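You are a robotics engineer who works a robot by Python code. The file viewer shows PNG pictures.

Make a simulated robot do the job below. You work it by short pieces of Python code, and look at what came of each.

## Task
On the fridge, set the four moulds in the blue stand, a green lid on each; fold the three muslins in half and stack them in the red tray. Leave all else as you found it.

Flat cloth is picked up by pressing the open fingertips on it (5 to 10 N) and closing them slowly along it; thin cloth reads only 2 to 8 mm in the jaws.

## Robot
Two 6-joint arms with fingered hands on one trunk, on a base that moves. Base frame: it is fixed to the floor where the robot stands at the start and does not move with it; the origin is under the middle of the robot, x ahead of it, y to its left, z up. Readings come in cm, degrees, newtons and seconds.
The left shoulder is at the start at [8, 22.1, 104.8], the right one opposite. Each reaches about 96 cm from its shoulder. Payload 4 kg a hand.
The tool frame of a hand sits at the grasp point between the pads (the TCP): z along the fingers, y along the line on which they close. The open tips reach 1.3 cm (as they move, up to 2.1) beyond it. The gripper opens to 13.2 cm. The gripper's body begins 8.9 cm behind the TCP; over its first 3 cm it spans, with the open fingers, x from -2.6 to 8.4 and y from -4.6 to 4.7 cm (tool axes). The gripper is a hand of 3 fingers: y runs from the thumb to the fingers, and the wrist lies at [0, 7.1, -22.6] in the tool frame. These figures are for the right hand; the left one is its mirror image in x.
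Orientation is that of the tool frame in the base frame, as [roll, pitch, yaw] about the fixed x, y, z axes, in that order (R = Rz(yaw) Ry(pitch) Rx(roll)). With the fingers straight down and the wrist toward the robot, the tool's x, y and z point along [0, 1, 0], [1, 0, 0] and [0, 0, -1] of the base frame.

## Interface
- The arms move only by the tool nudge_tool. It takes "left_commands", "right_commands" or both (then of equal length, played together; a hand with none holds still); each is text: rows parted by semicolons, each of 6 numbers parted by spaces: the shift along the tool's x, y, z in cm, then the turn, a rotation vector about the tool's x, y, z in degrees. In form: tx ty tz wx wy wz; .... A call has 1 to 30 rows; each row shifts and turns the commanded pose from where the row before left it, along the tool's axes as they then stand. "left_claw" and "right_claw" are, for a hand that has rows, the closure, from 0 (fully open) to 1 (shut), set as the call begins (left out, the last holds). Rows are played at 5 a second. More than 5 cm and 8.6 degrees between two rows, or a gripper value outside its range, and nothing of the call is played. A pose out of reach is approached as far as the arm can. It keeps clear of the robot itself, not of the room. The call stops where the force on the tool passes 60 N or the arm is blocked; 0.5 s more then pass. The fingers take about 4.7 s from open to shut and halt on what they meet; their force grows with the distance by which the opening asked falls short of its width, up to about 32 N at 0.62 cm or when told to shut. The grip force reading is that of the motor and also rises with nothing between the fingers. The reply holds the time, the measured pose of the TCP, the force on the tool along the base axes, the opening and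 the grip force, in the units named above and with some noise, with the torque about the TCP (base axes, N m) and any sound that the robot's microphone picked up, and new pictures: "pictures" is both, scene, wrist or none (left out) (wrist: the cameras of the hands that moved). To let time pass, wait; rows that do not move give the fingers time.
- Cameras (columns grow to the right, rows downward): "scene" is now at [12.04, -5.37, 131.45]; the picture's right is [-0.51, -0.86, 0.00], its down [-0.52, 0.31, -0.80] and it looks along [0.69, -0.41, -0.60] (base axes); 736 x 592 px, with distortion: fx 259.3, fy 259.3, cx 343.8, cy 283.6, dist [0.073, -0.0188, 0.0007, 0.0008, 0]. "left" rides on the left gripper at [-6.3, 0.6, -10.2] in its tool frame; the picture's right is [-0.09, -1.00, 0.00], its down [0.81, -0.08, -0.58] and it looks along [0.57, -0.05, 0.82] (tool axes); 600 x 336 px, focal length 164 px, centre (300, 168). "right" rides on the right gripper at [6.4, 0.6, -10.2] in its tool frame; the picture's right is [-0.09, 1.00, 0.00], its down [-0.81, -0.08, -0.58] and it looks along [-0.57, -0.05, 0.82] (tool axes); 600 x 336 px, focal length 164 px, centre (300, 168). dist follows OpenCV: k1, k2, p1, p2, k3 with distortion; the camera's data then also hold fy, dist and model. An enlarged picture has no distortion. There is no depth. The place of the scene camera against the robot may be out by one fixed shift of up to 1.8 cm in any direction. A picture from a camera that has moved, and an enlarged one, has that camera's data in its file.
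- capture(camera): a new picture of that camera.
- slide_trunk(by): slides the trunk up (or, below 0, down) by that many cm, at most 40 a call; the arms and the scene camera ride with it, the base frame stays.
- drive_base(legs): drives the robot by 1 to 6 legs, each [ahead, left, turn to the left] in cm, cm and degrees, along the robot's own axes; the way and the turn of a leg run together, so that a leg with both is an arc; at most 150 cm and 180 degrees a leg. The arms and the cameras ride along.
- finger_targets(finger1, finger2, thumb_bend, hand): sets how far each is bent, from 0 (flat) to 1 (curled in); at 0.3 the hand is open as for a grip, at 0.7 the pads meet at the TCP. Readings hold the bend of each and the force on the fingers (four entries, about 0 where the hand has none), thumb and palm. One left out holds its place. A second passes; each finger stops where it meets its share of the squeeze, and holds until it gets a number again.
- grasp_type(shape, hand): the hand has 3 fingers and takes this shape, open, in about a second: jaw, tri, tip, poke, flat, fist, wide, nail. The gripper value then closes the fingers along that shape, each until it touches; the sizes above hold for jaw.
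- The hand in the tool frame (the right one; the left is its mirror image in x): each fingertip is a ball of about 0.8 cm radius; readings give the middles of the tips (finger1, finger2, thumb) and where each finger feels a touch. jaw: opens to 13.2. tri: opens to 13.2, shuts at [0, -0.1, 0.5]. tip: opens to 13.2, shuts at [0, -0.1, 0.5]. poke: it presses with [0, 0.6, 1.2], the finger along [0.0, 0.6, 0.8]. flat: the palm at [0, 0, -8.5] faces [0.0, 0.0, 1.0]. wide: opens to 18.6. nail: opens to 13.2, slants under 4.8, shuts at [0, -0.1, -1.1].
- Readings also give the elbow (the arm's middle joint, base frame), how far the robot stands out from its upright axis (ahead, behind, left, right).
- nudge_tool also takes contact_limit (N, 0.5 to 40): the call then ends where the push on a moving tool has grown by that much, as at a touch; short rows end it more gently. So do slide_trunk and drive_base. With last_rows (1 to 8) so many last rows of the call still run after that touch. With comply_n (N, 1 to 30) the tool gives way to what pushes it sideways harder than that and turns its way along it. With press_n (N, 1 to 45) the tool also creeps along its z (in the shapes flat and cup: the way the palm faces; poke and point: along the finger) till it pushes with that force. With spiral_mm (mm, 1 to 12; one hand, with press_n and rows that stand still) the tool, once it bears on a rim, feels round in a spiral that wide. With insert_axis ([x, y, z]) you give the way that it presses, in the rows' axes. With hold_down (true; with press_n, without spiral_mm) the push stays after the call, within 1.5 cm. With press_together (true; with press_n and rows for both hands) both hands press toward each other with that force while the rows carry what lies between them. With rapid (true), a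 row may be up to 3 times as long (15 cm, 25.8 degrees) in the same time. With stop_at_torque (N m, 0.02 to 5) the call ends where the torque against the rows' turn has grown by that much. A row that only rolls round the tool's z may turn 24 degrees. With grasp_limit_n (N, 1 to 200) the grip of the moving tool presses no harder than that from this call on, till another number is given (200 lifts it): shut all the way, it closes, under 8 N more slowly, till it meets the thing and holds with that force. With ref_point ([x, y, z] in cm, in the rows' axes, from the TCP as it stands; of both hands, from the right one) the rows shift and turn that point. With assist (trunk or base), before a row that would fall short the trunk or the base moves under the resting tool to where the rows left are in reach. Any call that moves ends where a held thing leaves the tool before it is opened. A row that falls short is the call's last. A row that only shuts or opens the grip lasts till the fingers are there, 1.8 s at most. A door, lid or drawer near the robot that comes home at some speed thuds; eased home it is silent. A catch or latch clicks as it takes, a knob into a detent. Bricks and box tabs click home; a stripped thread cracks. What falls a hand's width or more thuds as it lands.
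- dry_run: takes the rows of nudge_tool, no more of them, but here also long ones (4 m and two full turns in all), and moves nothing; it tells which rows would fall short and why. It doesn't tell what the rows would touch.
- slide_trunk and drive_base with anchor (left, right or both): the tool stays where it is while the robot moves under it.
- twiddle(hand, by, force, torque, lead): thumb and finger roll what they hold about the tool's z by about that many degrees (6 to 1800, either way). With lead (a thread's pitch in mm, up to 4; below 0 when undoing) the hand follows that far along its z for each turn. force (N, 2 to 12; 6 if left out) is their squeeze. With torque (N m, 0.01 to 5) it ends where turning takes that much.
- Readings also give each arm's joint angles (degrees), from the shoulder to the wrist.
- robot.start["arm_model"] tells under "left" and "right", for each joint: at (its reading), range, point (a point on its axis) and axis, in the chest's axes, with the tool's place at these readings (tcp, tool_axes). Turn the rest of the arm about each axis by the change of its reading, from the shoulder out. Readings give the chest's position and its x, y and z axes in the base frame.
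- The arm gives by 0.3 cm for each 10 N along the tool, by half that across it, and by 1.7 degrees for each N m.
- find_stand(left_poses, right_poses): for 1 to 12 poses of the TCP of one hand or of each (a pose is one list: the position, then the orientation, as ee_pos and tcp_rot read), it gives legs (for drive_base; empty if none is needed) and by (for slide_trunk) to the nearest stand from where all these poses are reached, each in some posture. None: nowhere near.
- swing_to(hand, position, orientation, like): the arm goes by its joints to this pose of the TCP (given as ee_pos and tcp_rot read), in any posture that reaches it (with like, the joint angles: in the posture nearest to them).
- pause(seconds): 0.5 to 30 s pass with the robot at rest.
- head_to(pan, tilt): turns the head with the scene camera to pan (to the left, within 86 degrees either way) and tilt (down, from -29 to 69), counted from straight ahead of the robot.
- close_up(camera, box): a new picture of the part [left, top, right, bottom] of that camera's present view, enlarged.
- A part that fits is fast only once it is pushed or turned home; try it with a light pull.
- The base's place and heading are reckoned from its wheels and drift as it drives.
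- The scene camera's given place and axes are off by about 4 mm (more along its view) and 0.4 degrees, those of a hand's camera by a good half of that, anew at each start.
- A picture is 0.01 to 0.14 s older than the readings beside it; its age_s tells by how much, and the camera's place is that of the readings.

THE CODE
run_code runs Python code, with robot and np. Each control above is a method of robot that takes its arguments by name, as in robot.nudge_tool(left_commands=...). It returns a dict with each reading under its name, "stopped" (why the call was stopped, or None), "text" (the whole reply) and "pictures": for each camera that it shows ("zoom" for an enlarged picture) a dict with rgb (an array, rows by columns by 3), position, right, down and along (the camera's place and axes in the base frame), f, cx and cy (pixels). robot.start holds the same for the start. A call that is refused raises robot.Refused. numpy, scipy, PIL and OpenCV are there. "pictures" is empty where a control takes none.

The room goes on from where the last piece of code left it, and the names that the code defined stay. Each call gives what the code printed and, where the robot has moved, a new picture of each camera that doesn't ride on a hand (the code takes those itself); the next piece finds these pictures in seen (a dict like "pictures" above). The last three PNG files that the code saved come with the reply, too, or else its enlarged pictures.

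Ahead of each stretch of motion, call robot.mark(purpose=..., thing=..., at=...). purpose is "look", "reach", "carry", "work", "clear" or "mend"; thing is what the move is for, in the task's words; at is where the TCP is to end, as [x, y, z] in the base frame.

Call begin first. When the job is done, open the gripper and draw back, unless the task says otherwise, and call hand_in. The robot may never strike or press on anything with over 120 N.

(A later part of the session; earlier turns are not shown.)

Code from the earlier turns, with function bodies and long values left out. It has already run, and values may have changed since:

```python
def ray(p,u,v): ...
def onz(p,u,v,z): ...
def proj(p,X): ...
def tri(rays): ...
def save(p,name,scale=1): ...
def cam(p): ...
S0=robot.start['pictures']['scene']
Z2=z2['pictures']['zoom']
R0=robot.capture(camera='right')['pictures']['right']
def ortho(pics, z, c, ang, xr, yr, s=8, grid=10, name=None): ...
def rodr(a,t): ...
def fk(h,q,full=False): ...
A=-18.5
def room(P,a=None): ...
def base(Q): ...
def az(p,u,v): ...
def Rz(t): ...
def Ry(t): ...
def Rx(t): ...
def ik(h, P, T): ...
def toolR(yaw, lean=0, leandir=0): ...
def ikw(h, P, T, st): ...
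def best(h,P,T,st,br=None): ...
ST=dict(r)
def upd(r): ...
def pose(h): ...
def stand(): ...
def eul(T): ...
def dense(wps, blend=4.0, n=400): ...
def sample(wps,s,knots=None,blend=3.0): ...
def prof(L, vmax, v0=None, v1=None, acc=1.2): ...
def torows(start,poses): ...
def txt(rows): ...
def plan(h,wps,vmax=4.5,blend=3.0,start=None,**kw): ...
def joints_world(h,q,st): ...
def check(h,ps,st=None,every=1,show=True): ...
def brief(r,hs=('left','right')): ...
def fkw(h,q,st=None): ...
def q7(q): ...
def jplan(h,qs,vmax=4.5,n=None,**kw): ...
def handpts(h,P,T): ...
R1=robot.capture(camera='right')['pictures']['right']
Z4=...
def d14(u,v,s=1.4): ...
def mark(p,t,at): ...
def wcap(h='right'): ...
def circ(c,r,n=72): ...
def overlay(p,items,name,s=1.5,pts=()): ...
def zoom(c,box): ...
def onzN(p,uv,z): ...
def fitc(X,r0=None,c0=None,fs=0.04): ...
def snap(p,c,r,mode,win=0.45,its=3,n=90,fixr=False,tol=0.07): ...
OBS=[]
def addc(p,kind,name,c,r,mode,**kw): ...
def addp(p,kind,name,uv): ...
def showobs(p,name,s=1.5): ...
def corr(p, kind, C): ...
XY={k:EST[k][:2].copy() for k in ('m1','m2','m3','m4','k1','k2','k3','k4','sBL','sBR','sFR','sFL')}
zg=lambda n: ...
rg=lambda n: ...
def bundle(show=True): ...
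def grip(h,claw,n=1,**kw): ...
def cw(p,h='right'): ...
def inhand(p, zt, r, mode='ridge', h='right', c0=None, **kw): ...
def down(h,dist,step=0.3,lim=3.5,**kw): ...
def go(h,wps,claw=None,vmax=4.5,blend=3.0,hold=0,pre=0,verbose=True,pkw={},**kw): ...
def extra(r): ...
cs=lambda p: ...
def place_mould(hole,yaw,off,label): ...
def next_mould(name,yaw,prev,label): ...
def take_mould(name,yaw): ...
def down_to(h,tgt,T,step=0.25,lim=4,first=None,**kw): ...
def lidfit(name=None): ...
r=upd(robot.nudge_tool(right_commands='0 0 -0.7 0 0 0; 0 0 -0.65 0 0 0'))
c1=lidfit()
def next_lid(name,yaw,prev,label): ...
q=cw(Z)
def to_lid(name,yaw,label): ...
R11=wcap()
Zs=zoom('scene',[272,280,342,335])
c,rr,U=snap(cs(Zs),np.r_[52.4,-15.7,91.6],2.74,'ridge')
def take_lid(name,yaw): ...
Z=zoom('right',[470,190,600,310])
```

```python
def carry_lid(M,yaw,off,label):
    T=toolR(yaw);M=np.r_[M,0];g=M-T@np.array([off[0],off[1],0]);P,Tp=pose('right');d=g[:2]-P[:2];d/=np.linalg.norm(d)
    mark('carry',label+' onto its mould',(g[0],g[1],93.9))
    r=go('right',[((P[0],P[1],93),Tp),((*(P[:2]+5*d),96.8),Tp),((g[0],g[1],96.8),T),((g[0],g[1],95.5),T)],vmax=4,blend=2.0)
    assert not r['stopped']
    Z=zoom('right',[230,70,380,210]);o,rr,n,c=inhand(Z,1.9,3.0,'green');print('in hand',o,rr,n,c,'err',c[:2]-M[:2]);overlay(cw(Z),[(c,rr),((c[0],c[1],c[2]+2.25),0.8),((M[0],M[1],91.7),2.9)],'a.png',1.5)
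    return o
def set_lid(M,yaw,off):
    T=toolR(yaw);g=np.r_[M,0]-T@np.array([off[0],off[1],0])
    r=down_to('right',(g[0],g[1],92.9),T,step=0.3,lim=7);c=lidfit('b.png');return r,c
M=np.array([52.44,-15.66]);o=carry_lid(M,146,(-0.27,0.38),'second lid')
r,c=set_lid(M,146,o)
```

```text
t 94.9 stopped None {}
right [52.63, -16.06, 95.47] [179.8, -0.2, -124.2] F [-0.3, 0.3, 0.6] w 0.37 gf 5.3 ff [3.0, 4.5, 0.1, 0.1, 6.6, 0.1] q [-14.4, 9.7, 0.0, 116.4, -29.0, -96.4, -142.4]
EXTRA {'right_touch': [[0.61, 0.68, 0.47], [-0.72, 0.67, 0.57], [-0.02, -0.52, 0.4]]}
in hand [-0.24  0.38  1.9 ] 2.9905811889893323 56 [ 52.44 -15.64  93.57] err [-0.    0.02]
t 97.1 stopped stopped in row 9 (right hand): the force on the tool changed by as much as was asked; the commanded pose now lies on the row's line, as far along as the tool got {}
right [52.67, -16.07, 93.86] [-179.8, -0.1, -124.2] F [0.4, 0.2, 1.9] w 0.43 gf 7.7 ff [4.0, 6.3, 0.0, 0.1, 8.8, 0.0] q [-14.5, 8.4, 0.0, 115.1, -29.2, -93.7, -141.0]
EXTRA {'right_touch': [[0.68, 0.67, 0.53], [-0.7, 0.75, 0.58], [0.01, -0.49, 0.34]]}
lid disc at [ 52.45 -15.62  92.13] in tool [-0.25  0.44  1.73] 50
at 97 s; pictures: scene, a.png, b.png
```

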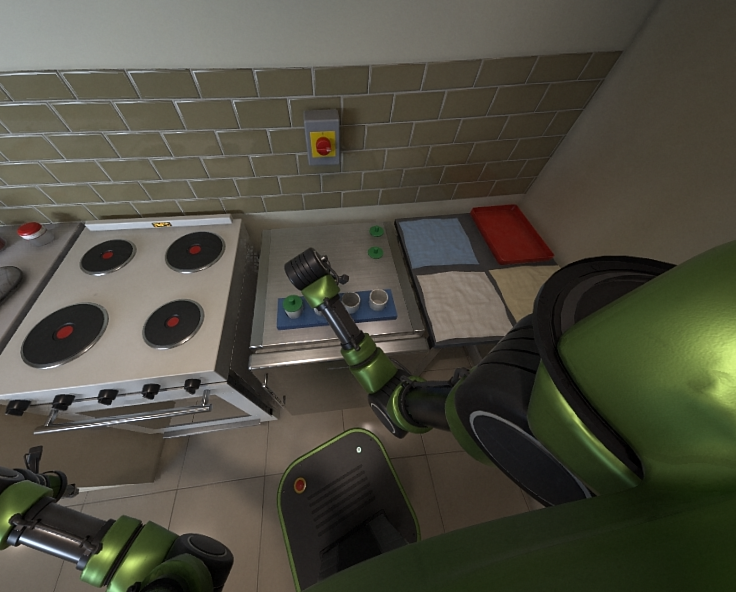

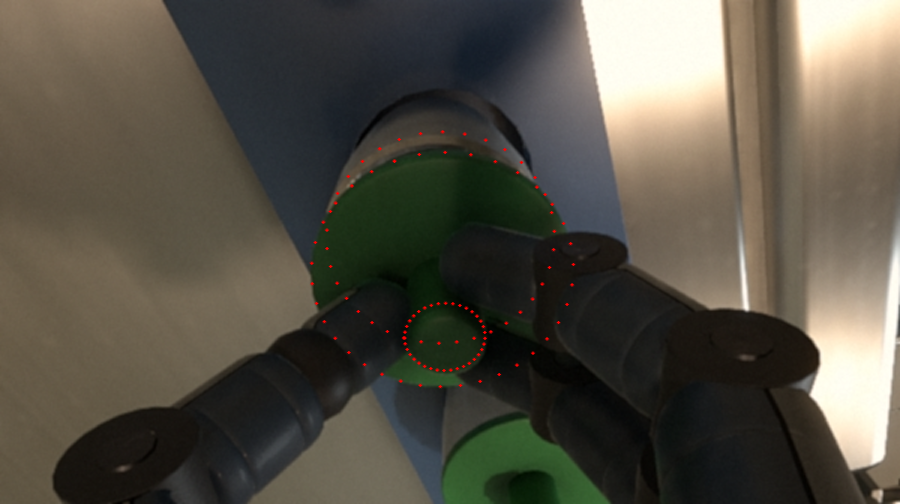

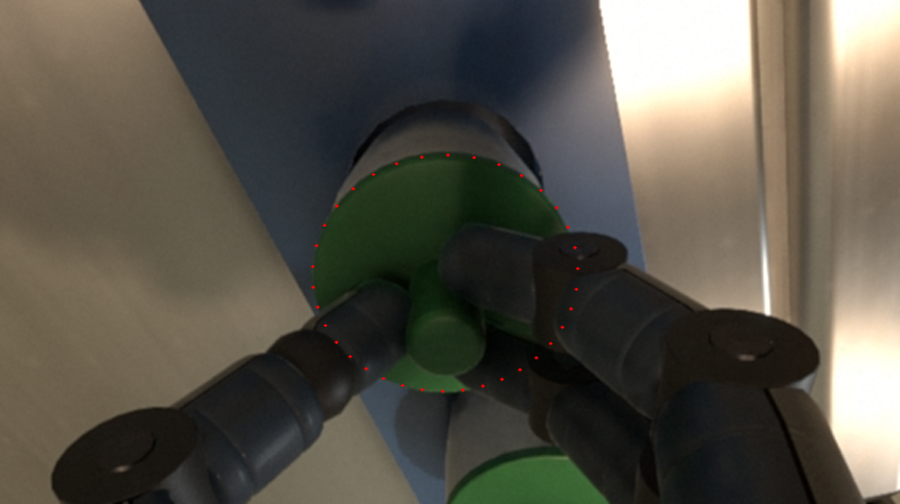

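```python
Zs=zoom('scene',[330,275,402,333])
for k in ('M3','M4'):
    c,rr,U=snap(cs(Zs),np.r_[XY[k],91.72],2.74,'ridge');print(k,c,rr,len(U));OBS.append((Zs,'scene',k,U))
showobs(Zs,'c.png',1)
P,T=pose('right');mark('clear','second lid',(P[0],P[1],98));grip('right',0.72)
to_lid('k4',128,'third lid')
R12=wcap();save(R12,'r.png',1.6)
```

```text
M3 [ 49.07 -24.18  91.72] 2.7456176318763106 81
M4 [ 46.15 -32.61  91.72] 2.751871869542341 90
t 98.3 stopped None {}
right [52.63, -16.06, 93.81] [-179.8, -0.1, -124.2] F [0.1, 0.2, 0.5] w 3.68 gf 0.1 ff [0.0, 0.0, 0.1, 0.0, 0.1, 0.0] q [-14.6, 8.3, 0.0, 115.0, -29.2, -93.6, -141.0]
EXTRA {'right_mean force': [0.16, 0.25, 1.31]}
t 101.2 stopped None {}
right [67.38, -44.33, 91.44] [-179.9, 0.2, -141.5] F [-0.3, 0.6, 0.4] w 3.74 gf 0.1 ff [0.1, 0.0, 0.0, 0.1, 0.0, 0.0] q [17.0, 32.4, 0.0, 74.6, -22.2, -73.3, -145.5]
k4 [ 67.21 -44.1   85.95] 2.970494432769411 84 [ 67.24 -44.09]
at 101 s; pictures: scene, c.png, b.png, r.png
```

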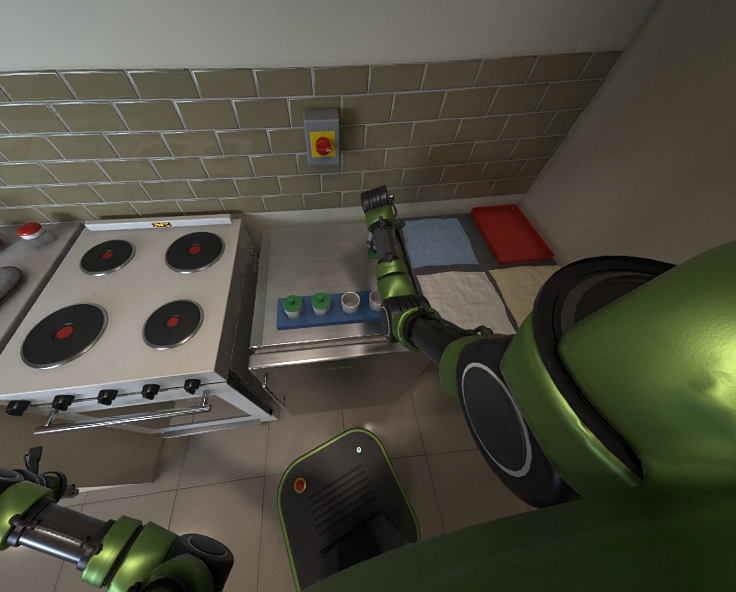

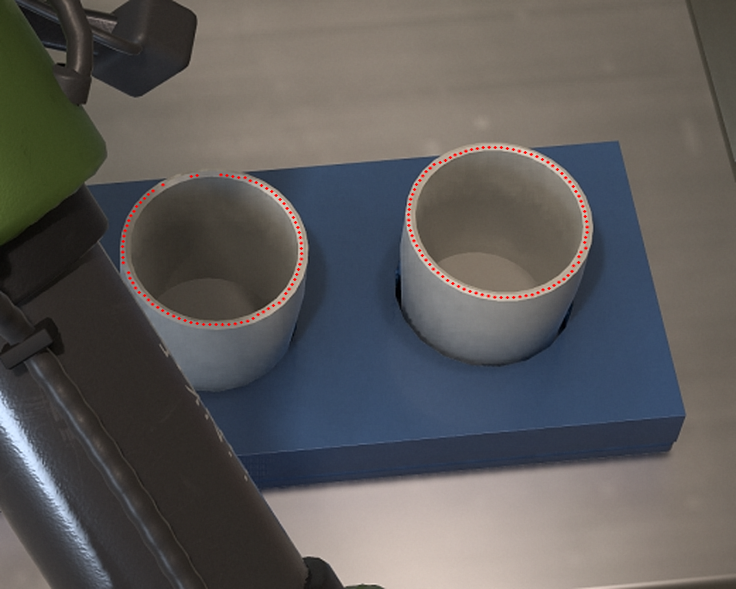

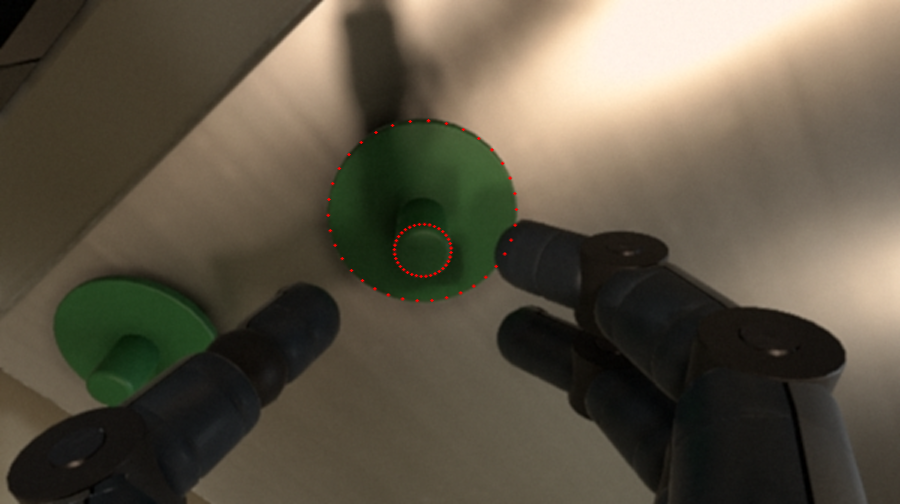

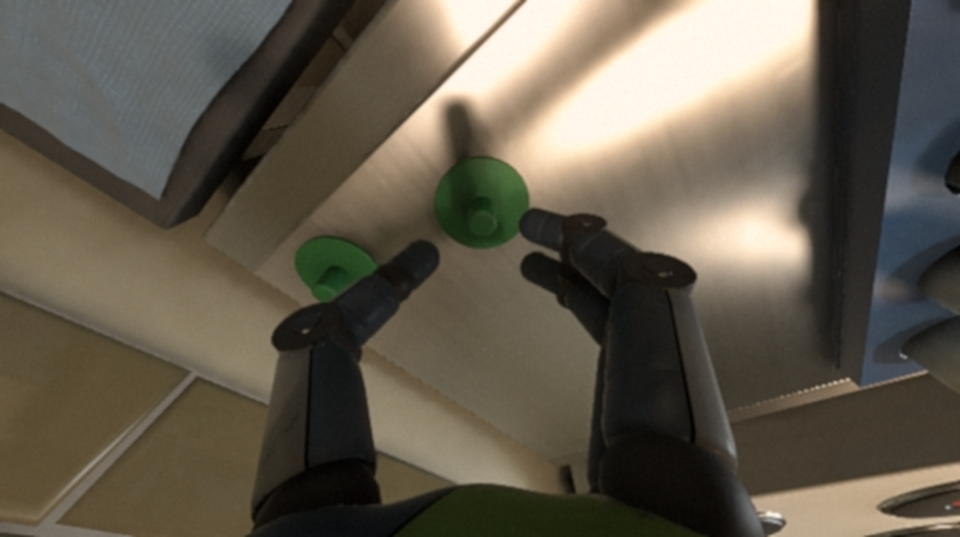

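```python
o=take_lid('k4',128)
M=np.array([49.2,-24.17]);o=carry_lid(M,140,o,'third lid')
```

```text
t 103.0 stopped None {}
right [67.09, -44.38, 87.85] [-180.0, 0.0, -142.5] F [-0.3, 0.4, 0.6] w 3.74 gf 0.1 ff [0.0, 0.0, 0.1, 0.0, 0.0, 0.0] q [17.0, 31.4, 0.0, 70.3, -23.5, -69.0, -142.5]
t 105.3 stopped None {}
right [67.1, -44.35, 87.84] [-180.0, 0.0, -142.5] F [-0.3, 0.3, 0.7] w 0.66 gf 6.7 ff [3.3, 3.1, 0.0, 0.1, 6.0, 0.0] q [17.0, 31.4, 0.0, 70.3, -23.5, -69.0, -142.4]
EXTRA {'right_mean force': [-0.39, 0.26, 0.7], 'right_touch': [[0.71, 0.83, 0.48], [-0.69, 0.83, 0.53], [-0.06, -0.53, 0.32]]}
[[1.19, 1.02, 0.48], [-1.24, 1.09, 0.56], [-0.03, -1.14, 0.44]]
in hand [-0.3   0.44  1.9 ] 3.0146346014249485 55 [ 67.07 -43.82  85.94]
t 108.7 stopped None {}
right [49.27, -24.75, 95.57] [179.7, -0.1, -129.8] F [-0.5, 0.3, 0.9] w 0.54 gf 8.1 ff [4.5, 4.0, 0.0, 0.0, 7.9, 0.0] q [-2.9, 4.1, 0.0, 123.7, -25.9, -95.8, -147.5]
EXTRA {'right_touch': [[0.72, 0.71, 0.54], [-0.63, 0.84, 0.52], [-0.09, -0.48, 0.41]]}
in hand [-0.32  0.39  1.9 ] 3.033268412618442 51 [ 49.16 -24.25  93.67] err [-0.04 -0.08]
at 109 s; pictures: scene, b.png, a.png
```

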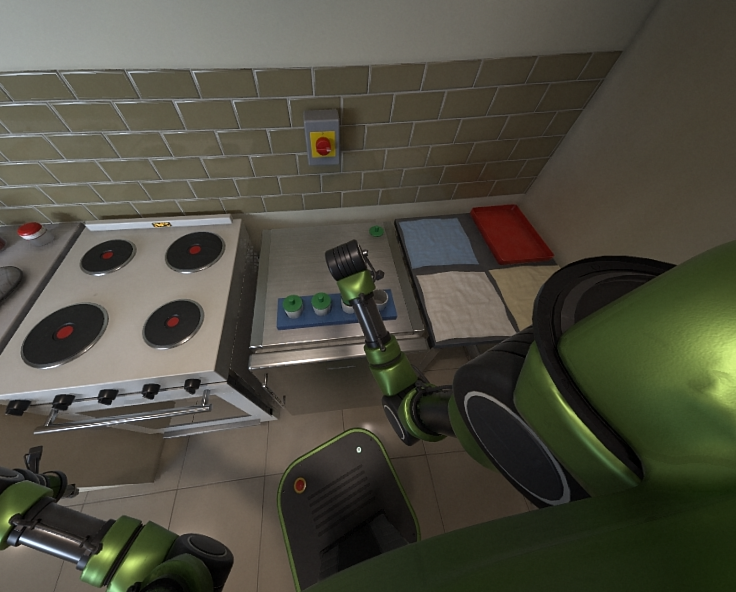

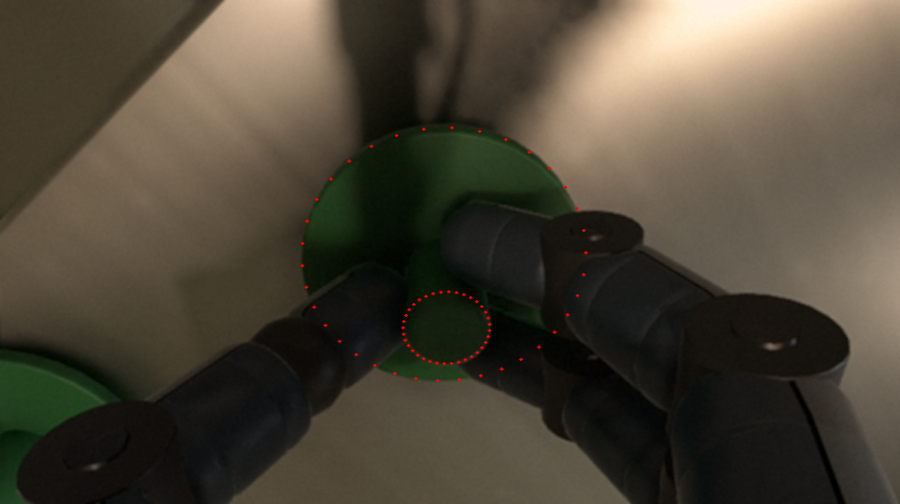

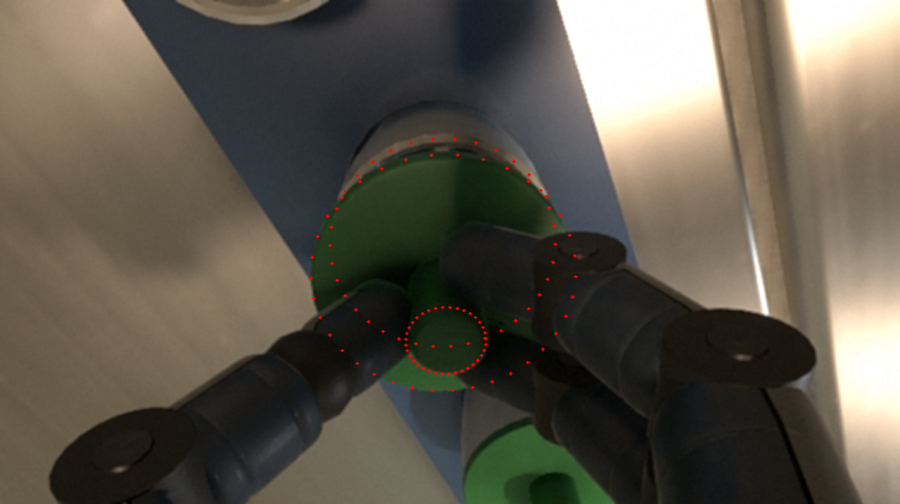

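```python
r,c=set_lid(np.array([49.12,-24.17]),140,o)
assert r['stopped'] and abs(r['right_ee_pos'][2]-93.85)<0.25
Z=zoom('right',[180,0,420,100]);
P,T=pose('right');mark('clear','third lid',(P[0],P[1],98));grip('right',0.72)
P,T=pose('right');T2=toolR(132);g=np.r_[XY['k3'],0]-T2@np.array([-0.28,0.3,0]);mark('reach','fourth lid',(g[0],g[1],87.85))
r=go('right',[((P[0],P[1],98),T),((g[0],g[1],97),T2)],blend=2.2)
Z=zoom('right',[220,50,400,210]);c,rr,U=snap(cw(Z),np.r_[XY['k3'],85.95],3.0,'green');print(c,rr,len(U),XY['k3']);_=overlay(cw(Z),[(c,rr),((c[0],c[1],88.2),0.8)],'a.png')
```

```text
t 111.0 stopped stopped in row 9 (right hand): the force on the tool changed by as much as was asked; the commanded pose now lies on the row's line, as far along as the tool got {}
right [49.26, -24.72, 93.83] [-179.8, 0.0, -129.8] F [-0.1, 0.3, 2.1] w 0.58 gf 7.6 ff [5.8, 5.5, 0.0, 0.0, 8.4, 0.0] q [-3.1, 2.4, 0.0, 122.3, -26.1, -92.7, -145.9]
EXTRA {'right_touch': [[0.73, 0.65, 0.5], [-0.74, 0.79, 0.42], [-0.11, -0.49, 0.39]]}
lid disc at [ 49.07 -24.24  92.15] in tool [-0.24  0.46  1.68] 53
t 112.4 stopped None {}
right [49.23, -24.72, 93.8] [-179.8, 0.0, -129.8] F [-0.4, 0.5, 0.3] w 3.65 gf 0.0 ff [0.0, 0.0, 0.0, 0.1, 0.0, 0.0] q [-3.1, 2.4, 0.0, 122.3, -26.1, -92.6, -145.9]
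EXTRA {'right_mean force': [-0.2, 0.32, 1.13]}
t 116.2 stopped None {}
right [76.92, -50.62, 96.91] [179.8, 0.2, -138.4] F [-0.4, 0.4, 0.3] w 3.66 gf 0.0 ff [0.0, 0.1, 0.0, 0.0, 0.0, 0.0] q [20.0, 57.3, 0.0, 38.0, -20.3, -60.4, -147.1]
[ 77.21 -50.17  85.95] 2.972130903528616 90 [ 77.02 -50.11]
at 116 s; pictures: scene, b.png, a.png
```

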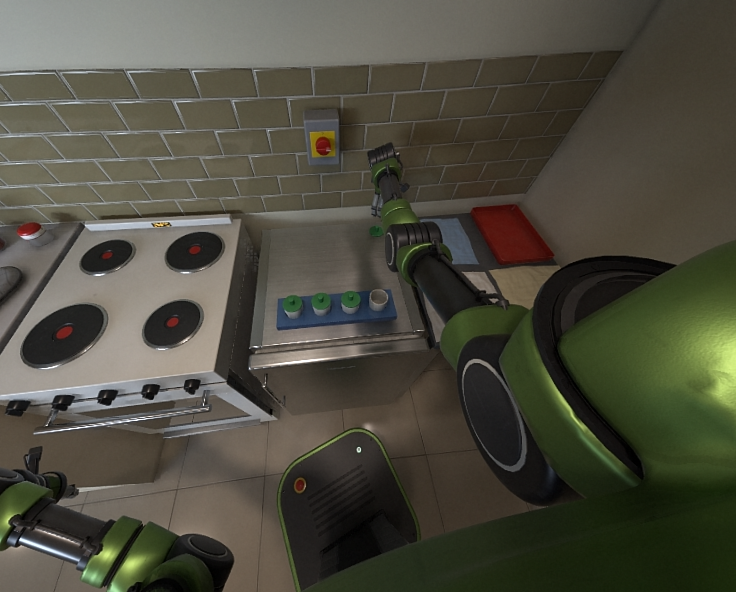

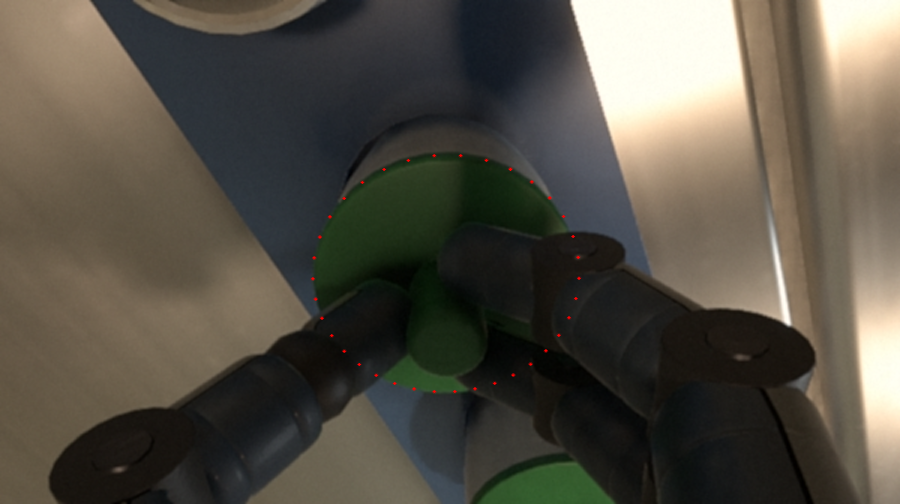

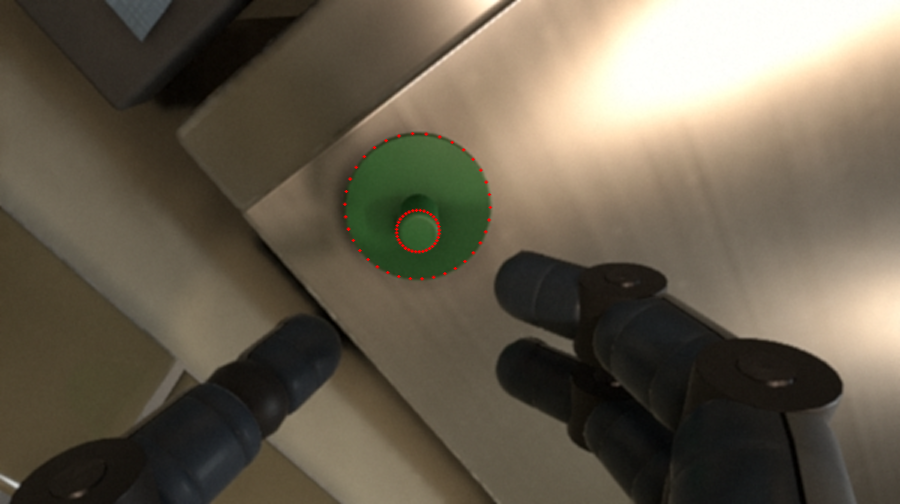

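```python
XY['k3']=np.array([77.17,-50.17])
r=upd(robot.slide_trunk(by=-6.5));brief(r,('right',))
o=take_lid('k3',132)
Zs=zoom('scene',[280,255,420,335]);save(Zs,'c.png',1.3)
c,rr,U=snap(cs(Zs),np.r_[XY['M4'],91.72],2.74,'ridge');print(c,rr,len(U))
M=np.array([46.2,-32.62]);T=toolR(135)
for z in (93.8,96.8): 
    m,q,D=best('right',(*M,z),T,stand(),-1);print(m,q,room(joints_world('right',q,stand())[3]))
```

```text
t 117.7 stopped None {}
right [76.86, -50.51, 90.5] [179.8, 0.2, -138.4] F [-0.3, 0.2, 1.0] w 3.66 gf 0.1 ff [0.0, 0.1, 0.0, 0.0, 0.0, 0.0] q [20.0, 57.1, 0.0, 38.5, -20.2, -60.8, -147.1]
t 118.8 stopped None {}
right [77.13, -50.57, 87.75] [-179.8, -0.3, -137.9] F [-0.3, 0.4, 0.5] w 3.66 gf 0.1 ff [0.0, 0.0, 0.0, 0.1, 0.0, 0.0] q [19.8, 58.5, 0.0, 31.0, -22.0, -54.9, -144.8]
t 120.5 stopped None {}
right [77.16, -50.57, 87.75] [-179.8, -0.2, -137.9] F [-0.2, 0.3, 0.3] w 0.64 gf 7.6 ff [3.6, 3.8, 0.0, 0.0, 6.7, 0.1] q [19.8, 58.5, 0.0, 31.0, -22.1, -54.8, -144.8]
EXTRA {'right_mean force': [-0.34, 0.35, 0.79], 'right_touch': [[0.57, 0.57, 0.54], [-0.74, 0.79, 0.51], [0.01, -0.38, 0.43]]}
[[1.23, 0.75, 0.49], [-1.27, 1.17, 0.5], [-0.01, -1.2, 0.44]]
in hand [-0.45  0.36  1.9 ] 3.0519492612829375 55 [ 77.26 -50.01  85.85]
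[ 46.21 -32.62  91.72] 2.7521484164999945 88
13.457607029153323 [   9.43    5.37    0.    131.48  -22.52 -101.54 -156.05] [ 22.01 -17.16  93.97]
8.255679479884336 [   9.43    9.01    0.    133.48  -23.08 -106.74 -158.31] [ 24.31 -16.79  94.51]
at 121 s; pictures: scene, b.png, c.png
```

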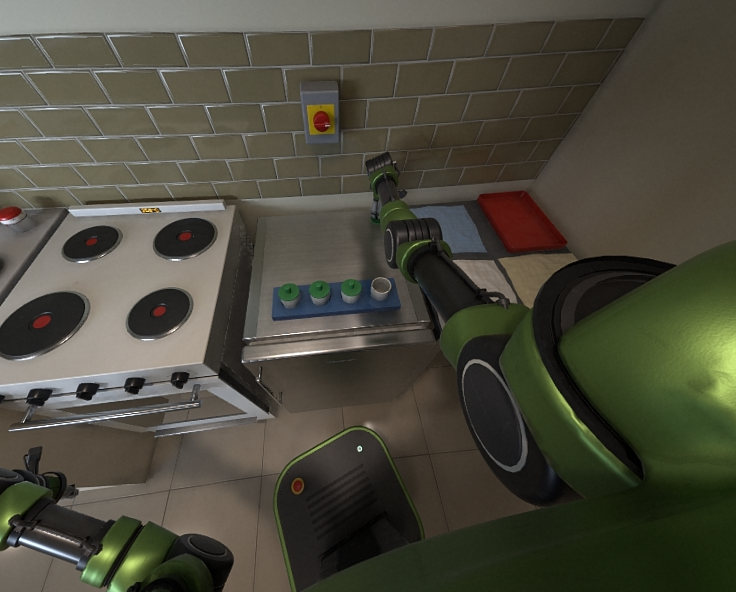

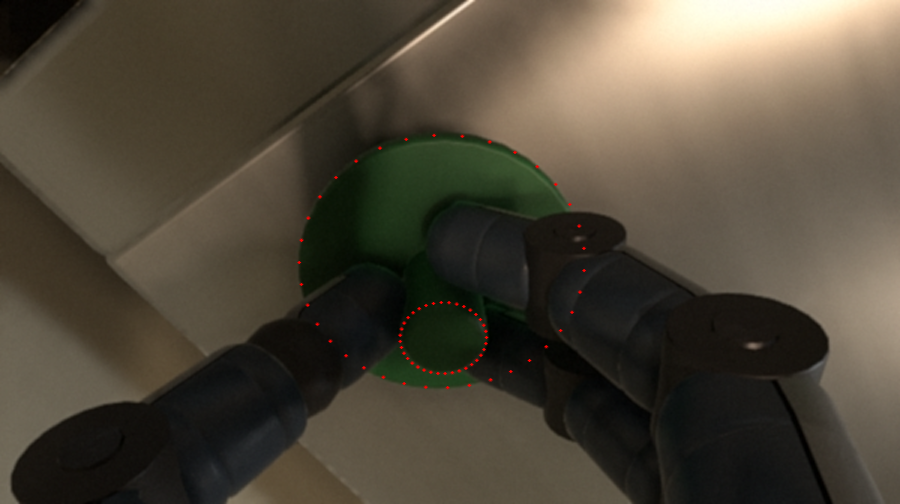

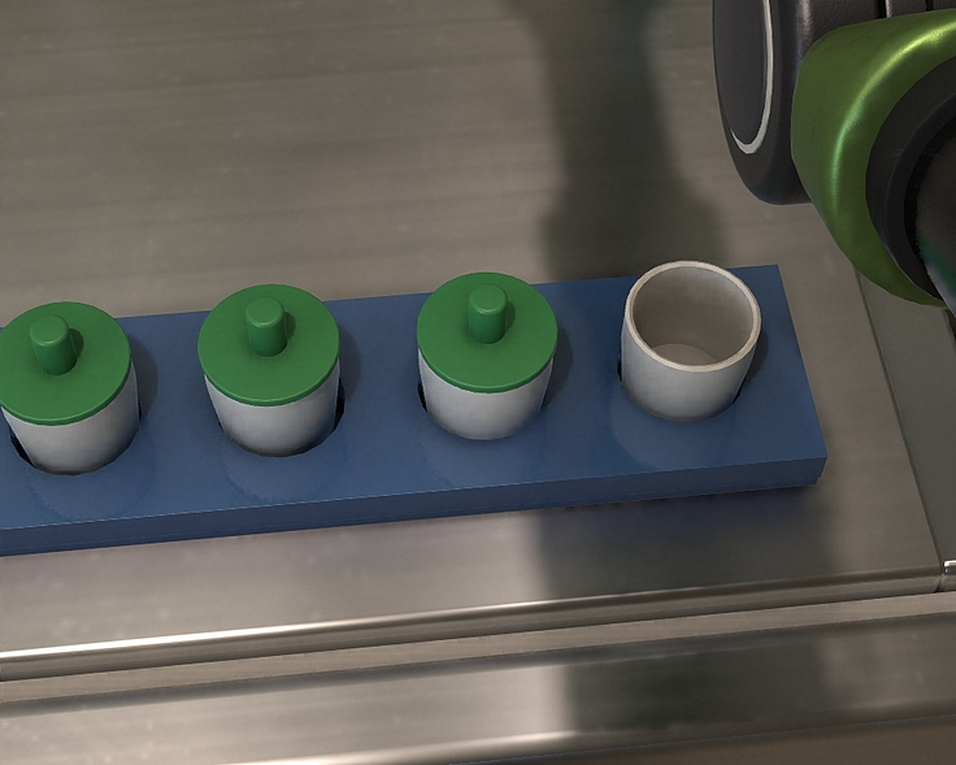

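```python
o=carry_lid(M,135,(-0.4,0.36),'fourth lid')
```

```text
t 124.6 stopped None {}
right [46.15, -33.25, 95.59] [-180.0, 0.1, -135.1] F [-0.5, 0.2, 0.5] w 0.69 gf 5.8 ff [3.6, 6.6, 0.0, 0.0, 4.4, 0.0] q [10.7, 7.8, 0.0, 132.7, -21.9, -104.6, -158.0]
EXTRA {'right_touch': [[0.57, 0.46, 0.44], [-0.75, 0.96, 0.48], [-0.06, -0.48, 0.29]]}
in hand [-0.37  0.33  1.9 ] 2.980472858067947 55 [ 46.18 -32.75  93.69] err [-0.02 -0.13]
at 125 s; pictures: scene, a.png
```

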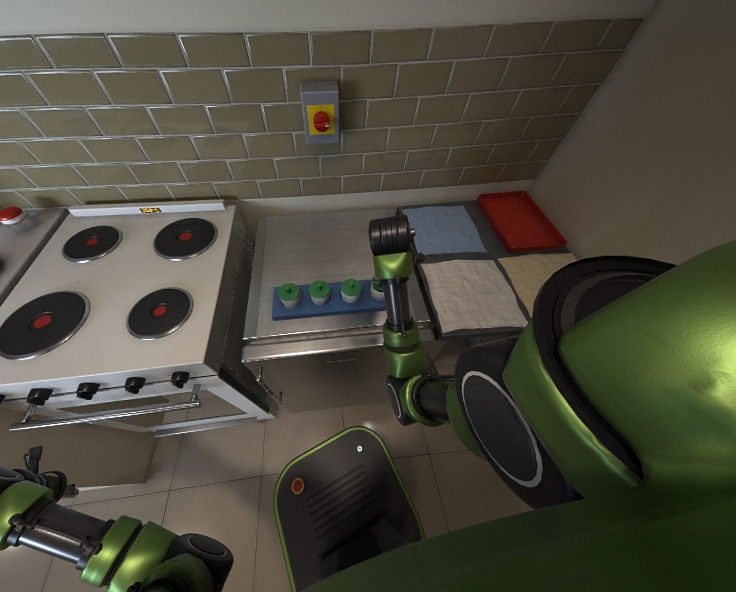

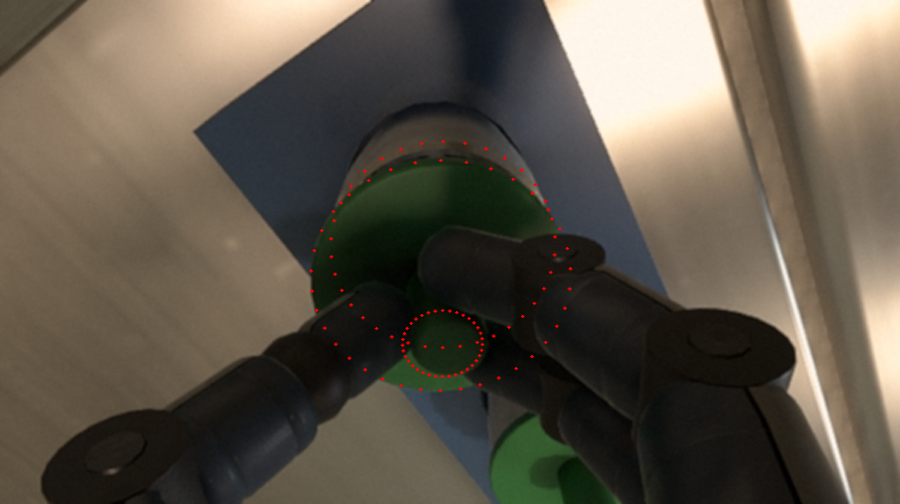

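```python
r,c=set_lid(np.array([46.2,-32.65]),135,o)
assert r['stopped'] and abs(r['right_ee_pos'][2]-93.8)<0.25
P,T=pose('right');mark('clear','fourth lid',(P[0],P[1],98));grip('right',0.72)
S5=robot.capture(camera='scene')['pictures']['scene']
Z5=zoom('scene',[390,180,590,380]);save(Z5,'a.png',1.5)
R13=wcap();save(R13,'r.png',1.6)
```

```text
t 126.8 stopped stopped in row 8 (right hand): the force on the tool changed by as much as was asked; the commanded pose now lies on the row's line, as far along as the tool got {}
right [46.2, -33.18, 94.02] [-180.0, 0.2, -135.1] F [0.0, 0.1, 2.7] w 0.64 gf 8.2 ff [3.9, 7.8, 0.1, 0.0, 6.8, 0.0] q [10.6, 6.0, 0.0, 131.6, -21.7, -101.9, -156.8]
EXTRA {'right_touch': [[0.64, 0.45, 0.57], [-0.67, 0.86, 0.51], [-0.11, -0.53, 0.39]]}
lid disc at [ 46.19 -32.58  92.13] in tool [-0.41  0.43  1.89] 53
t 128.0 stopped None {}
right [46.17, -33.16, 93.97] [-180.0, 0.1, -134.6] F [-0.2, 0.5, 0.8] w 3.78 gf 0.1 ff [0.0, 0.1, 0.0, 0.1, 0.0, 0.1] q [10.6, 5.9, 0.0, 131.6, -21.4, -101.7, -157.2]
EXTRA {'right_mean force': [-0.39, -0.09, 1.78]}
at 128 s; pictures: scene, b.png, a.png, r.png
```

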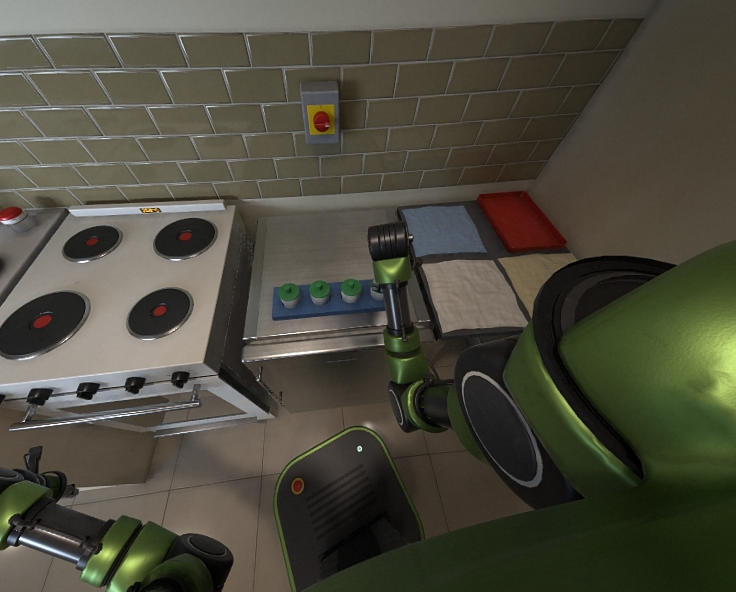

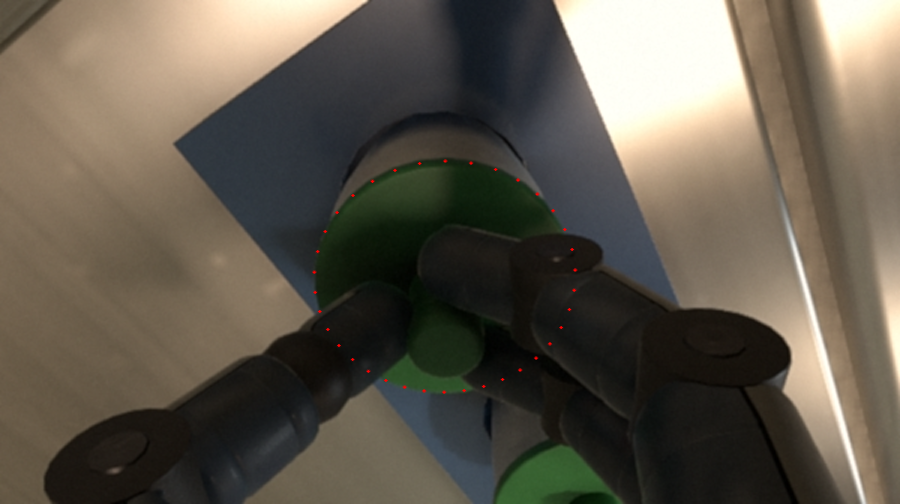

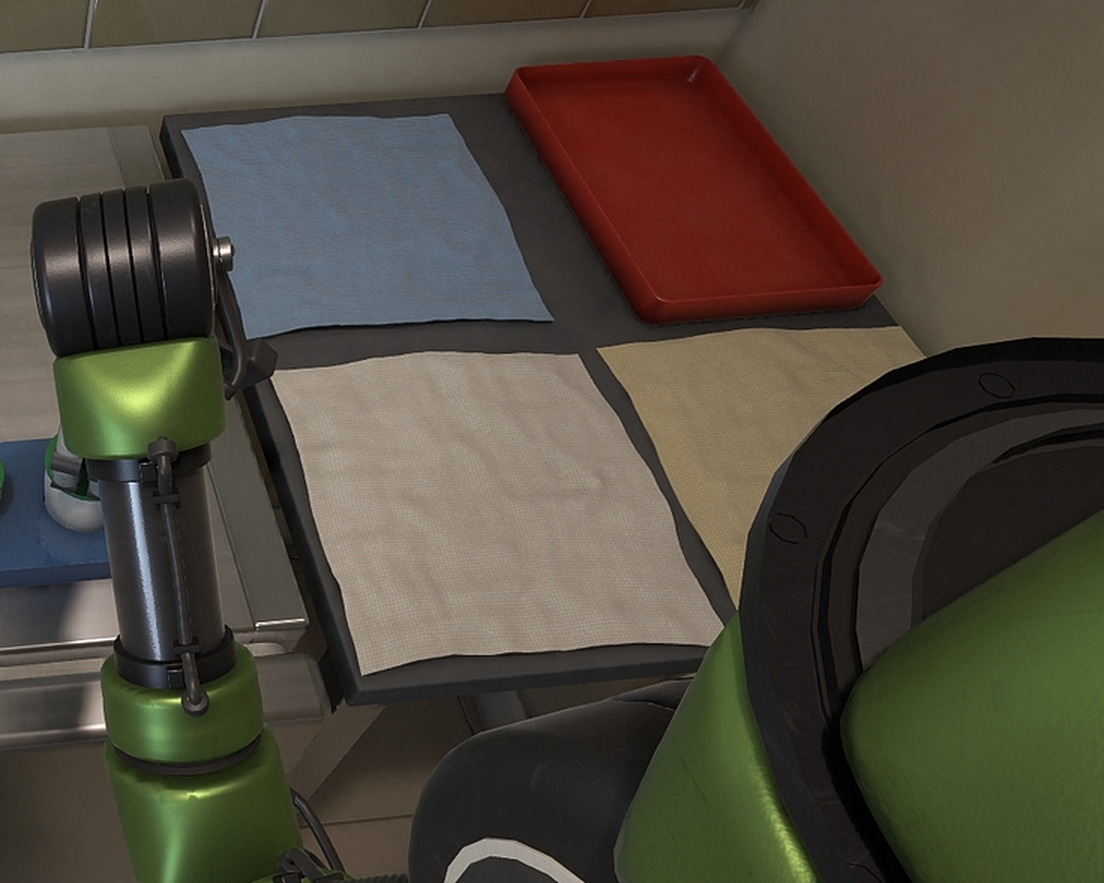

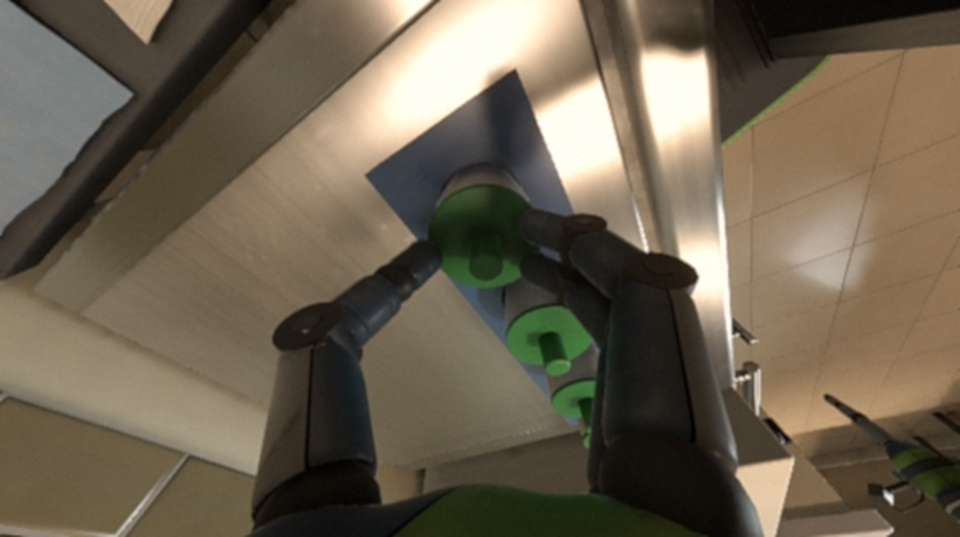

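```python
def t3(*obs):
    X,e=tri([ray(p,*uv) for p,uv in obs]);return room(X),np.round(max(e),2)
z2,z5,r1,r0,z4=cs(Z2),cs(Z5),cw(R1),cw(R0),cs(Z4)
D5=lambda u,v:d14(u,v,1.5);D1=lambda u,v:d14(u,v,1.6)
print('blueNR',t3((z2,(299,237)),(r1,D1(487,80)),(z5,D5(553,320))))
print('blueFR',t3((z2,(197,138)),(r1,D1(511,251)),(z5,D5(449,114))))
print('blueNL',t3((z2,(97,262)),(r1,D1(738,15)),(cw(R13),D1(133,94))))
print('whiteFR',t3((z2,(323,256)),(r1,D1(473,43)),(z5,D5(579,354))))
print('whiteFL',t3((z2,(117,278)),(cw(R13),D1(146,44)),(z5,D5(271,371))))
print('whiteNL',t3((z2,(241,481)),(z5,D5(362,674))))
print('yellowFL',t3((z2,(334,252)),(r1,D1(459,54)),(z5,D5(597,348))))
print('yellowFR',t3((z2,(523,227)),(r1,D1(249,112)),(z5,D5(900,326))))
print('trayNL',t3((z2,(365,219)),(r1,D1(422,91)),(z5,D5(660,301))))
print('trayNR',t3((z2,(499,198)),(r1,D1(268,135)),(z5,D5(880,281))))
print('trayFL',t3((z2,(231,110)),(r1,D1(480,274)),(z5,D5(517,68))))
print('trayFR',t3((z2,(338,100)),(r1,D1(387,293)),(z5,D5(703,57))))
_=ortho([cs(S0),z2,z5][:2],85.2,(0,0),A,(30,102),(-92,-24),s=12,grid=5,name='a.png')
_=ortho([r1],87.7,(0,0),A,(60,102),(-92,-55),s=16,grid=5,name='b.png')
# finger joints, tool frame
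q=dict(position=np.array([6.4,0.6,-10.2]),right=np.array([-0.09,1,0]),down=np.array([-0.81,-0.08,-0.58]),along=np.array([-0.57,-0.05,0.82]),f=163.7,cx=300,cy=168)
for nm,uv,x in [('f1 distal',(583,224),2.0),('f1 mid',(660,268),2.3),('th mid',(303,324),1.1)]:
    o,d=ray(q,*D1(*uv));print(nm,o+d*(x-o[0])/d[0])
print(ST['right_fingertips'])
```

```text
blueNR (array([ 67.77, -57.43,  85.22]), np.float64(0.06))
blueFR (array([ 92.92, -58.74,  85.26]), np.float64(0.14))
blueNL (array([ 68.54, -32.41,  85.35]), np.float64(0.07))
whiteFR (array([ 64.4 , -58.18,  84.85]), np.float64(0.01))
whiteFL (array([ 65.45, -33.37,  85.19]), np.float64(0.22))
whiteNL (array([ 40.09, -32.07,  85.08]), np.float64(0.06))
yellowFL (array([ 64.84, -59.87,  84.85]), np.float64(0.07))
yellowFR (array([ 64.01, -84.95,  85.  ]), np.float64(0.17))
trayNL (array([ 66.61, -64.35,  87.64]), np.float64(0.13))
trayNR (array([ 66.31, -82.37,  88.06]), np.float64(0.04))
trayFL (array([ 94.67, -64.71,  88.16]), np.float64(0.47))
trayFR (array([ 94.47, -82.54,  88.16]), np.float64(0.16))
f1 distal [ 2.    3.96 -1.51]
f1 mid [ 2.3   4.75 -4.83]
th mid [ 1.1  -5.21 -4.75]
[[1.21, 2.7, 0.51], [-1.18, 2.63, 0.53], [0.02, -2.68, 0.45]]
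at 128 s; pictures: a.png, b.png
```

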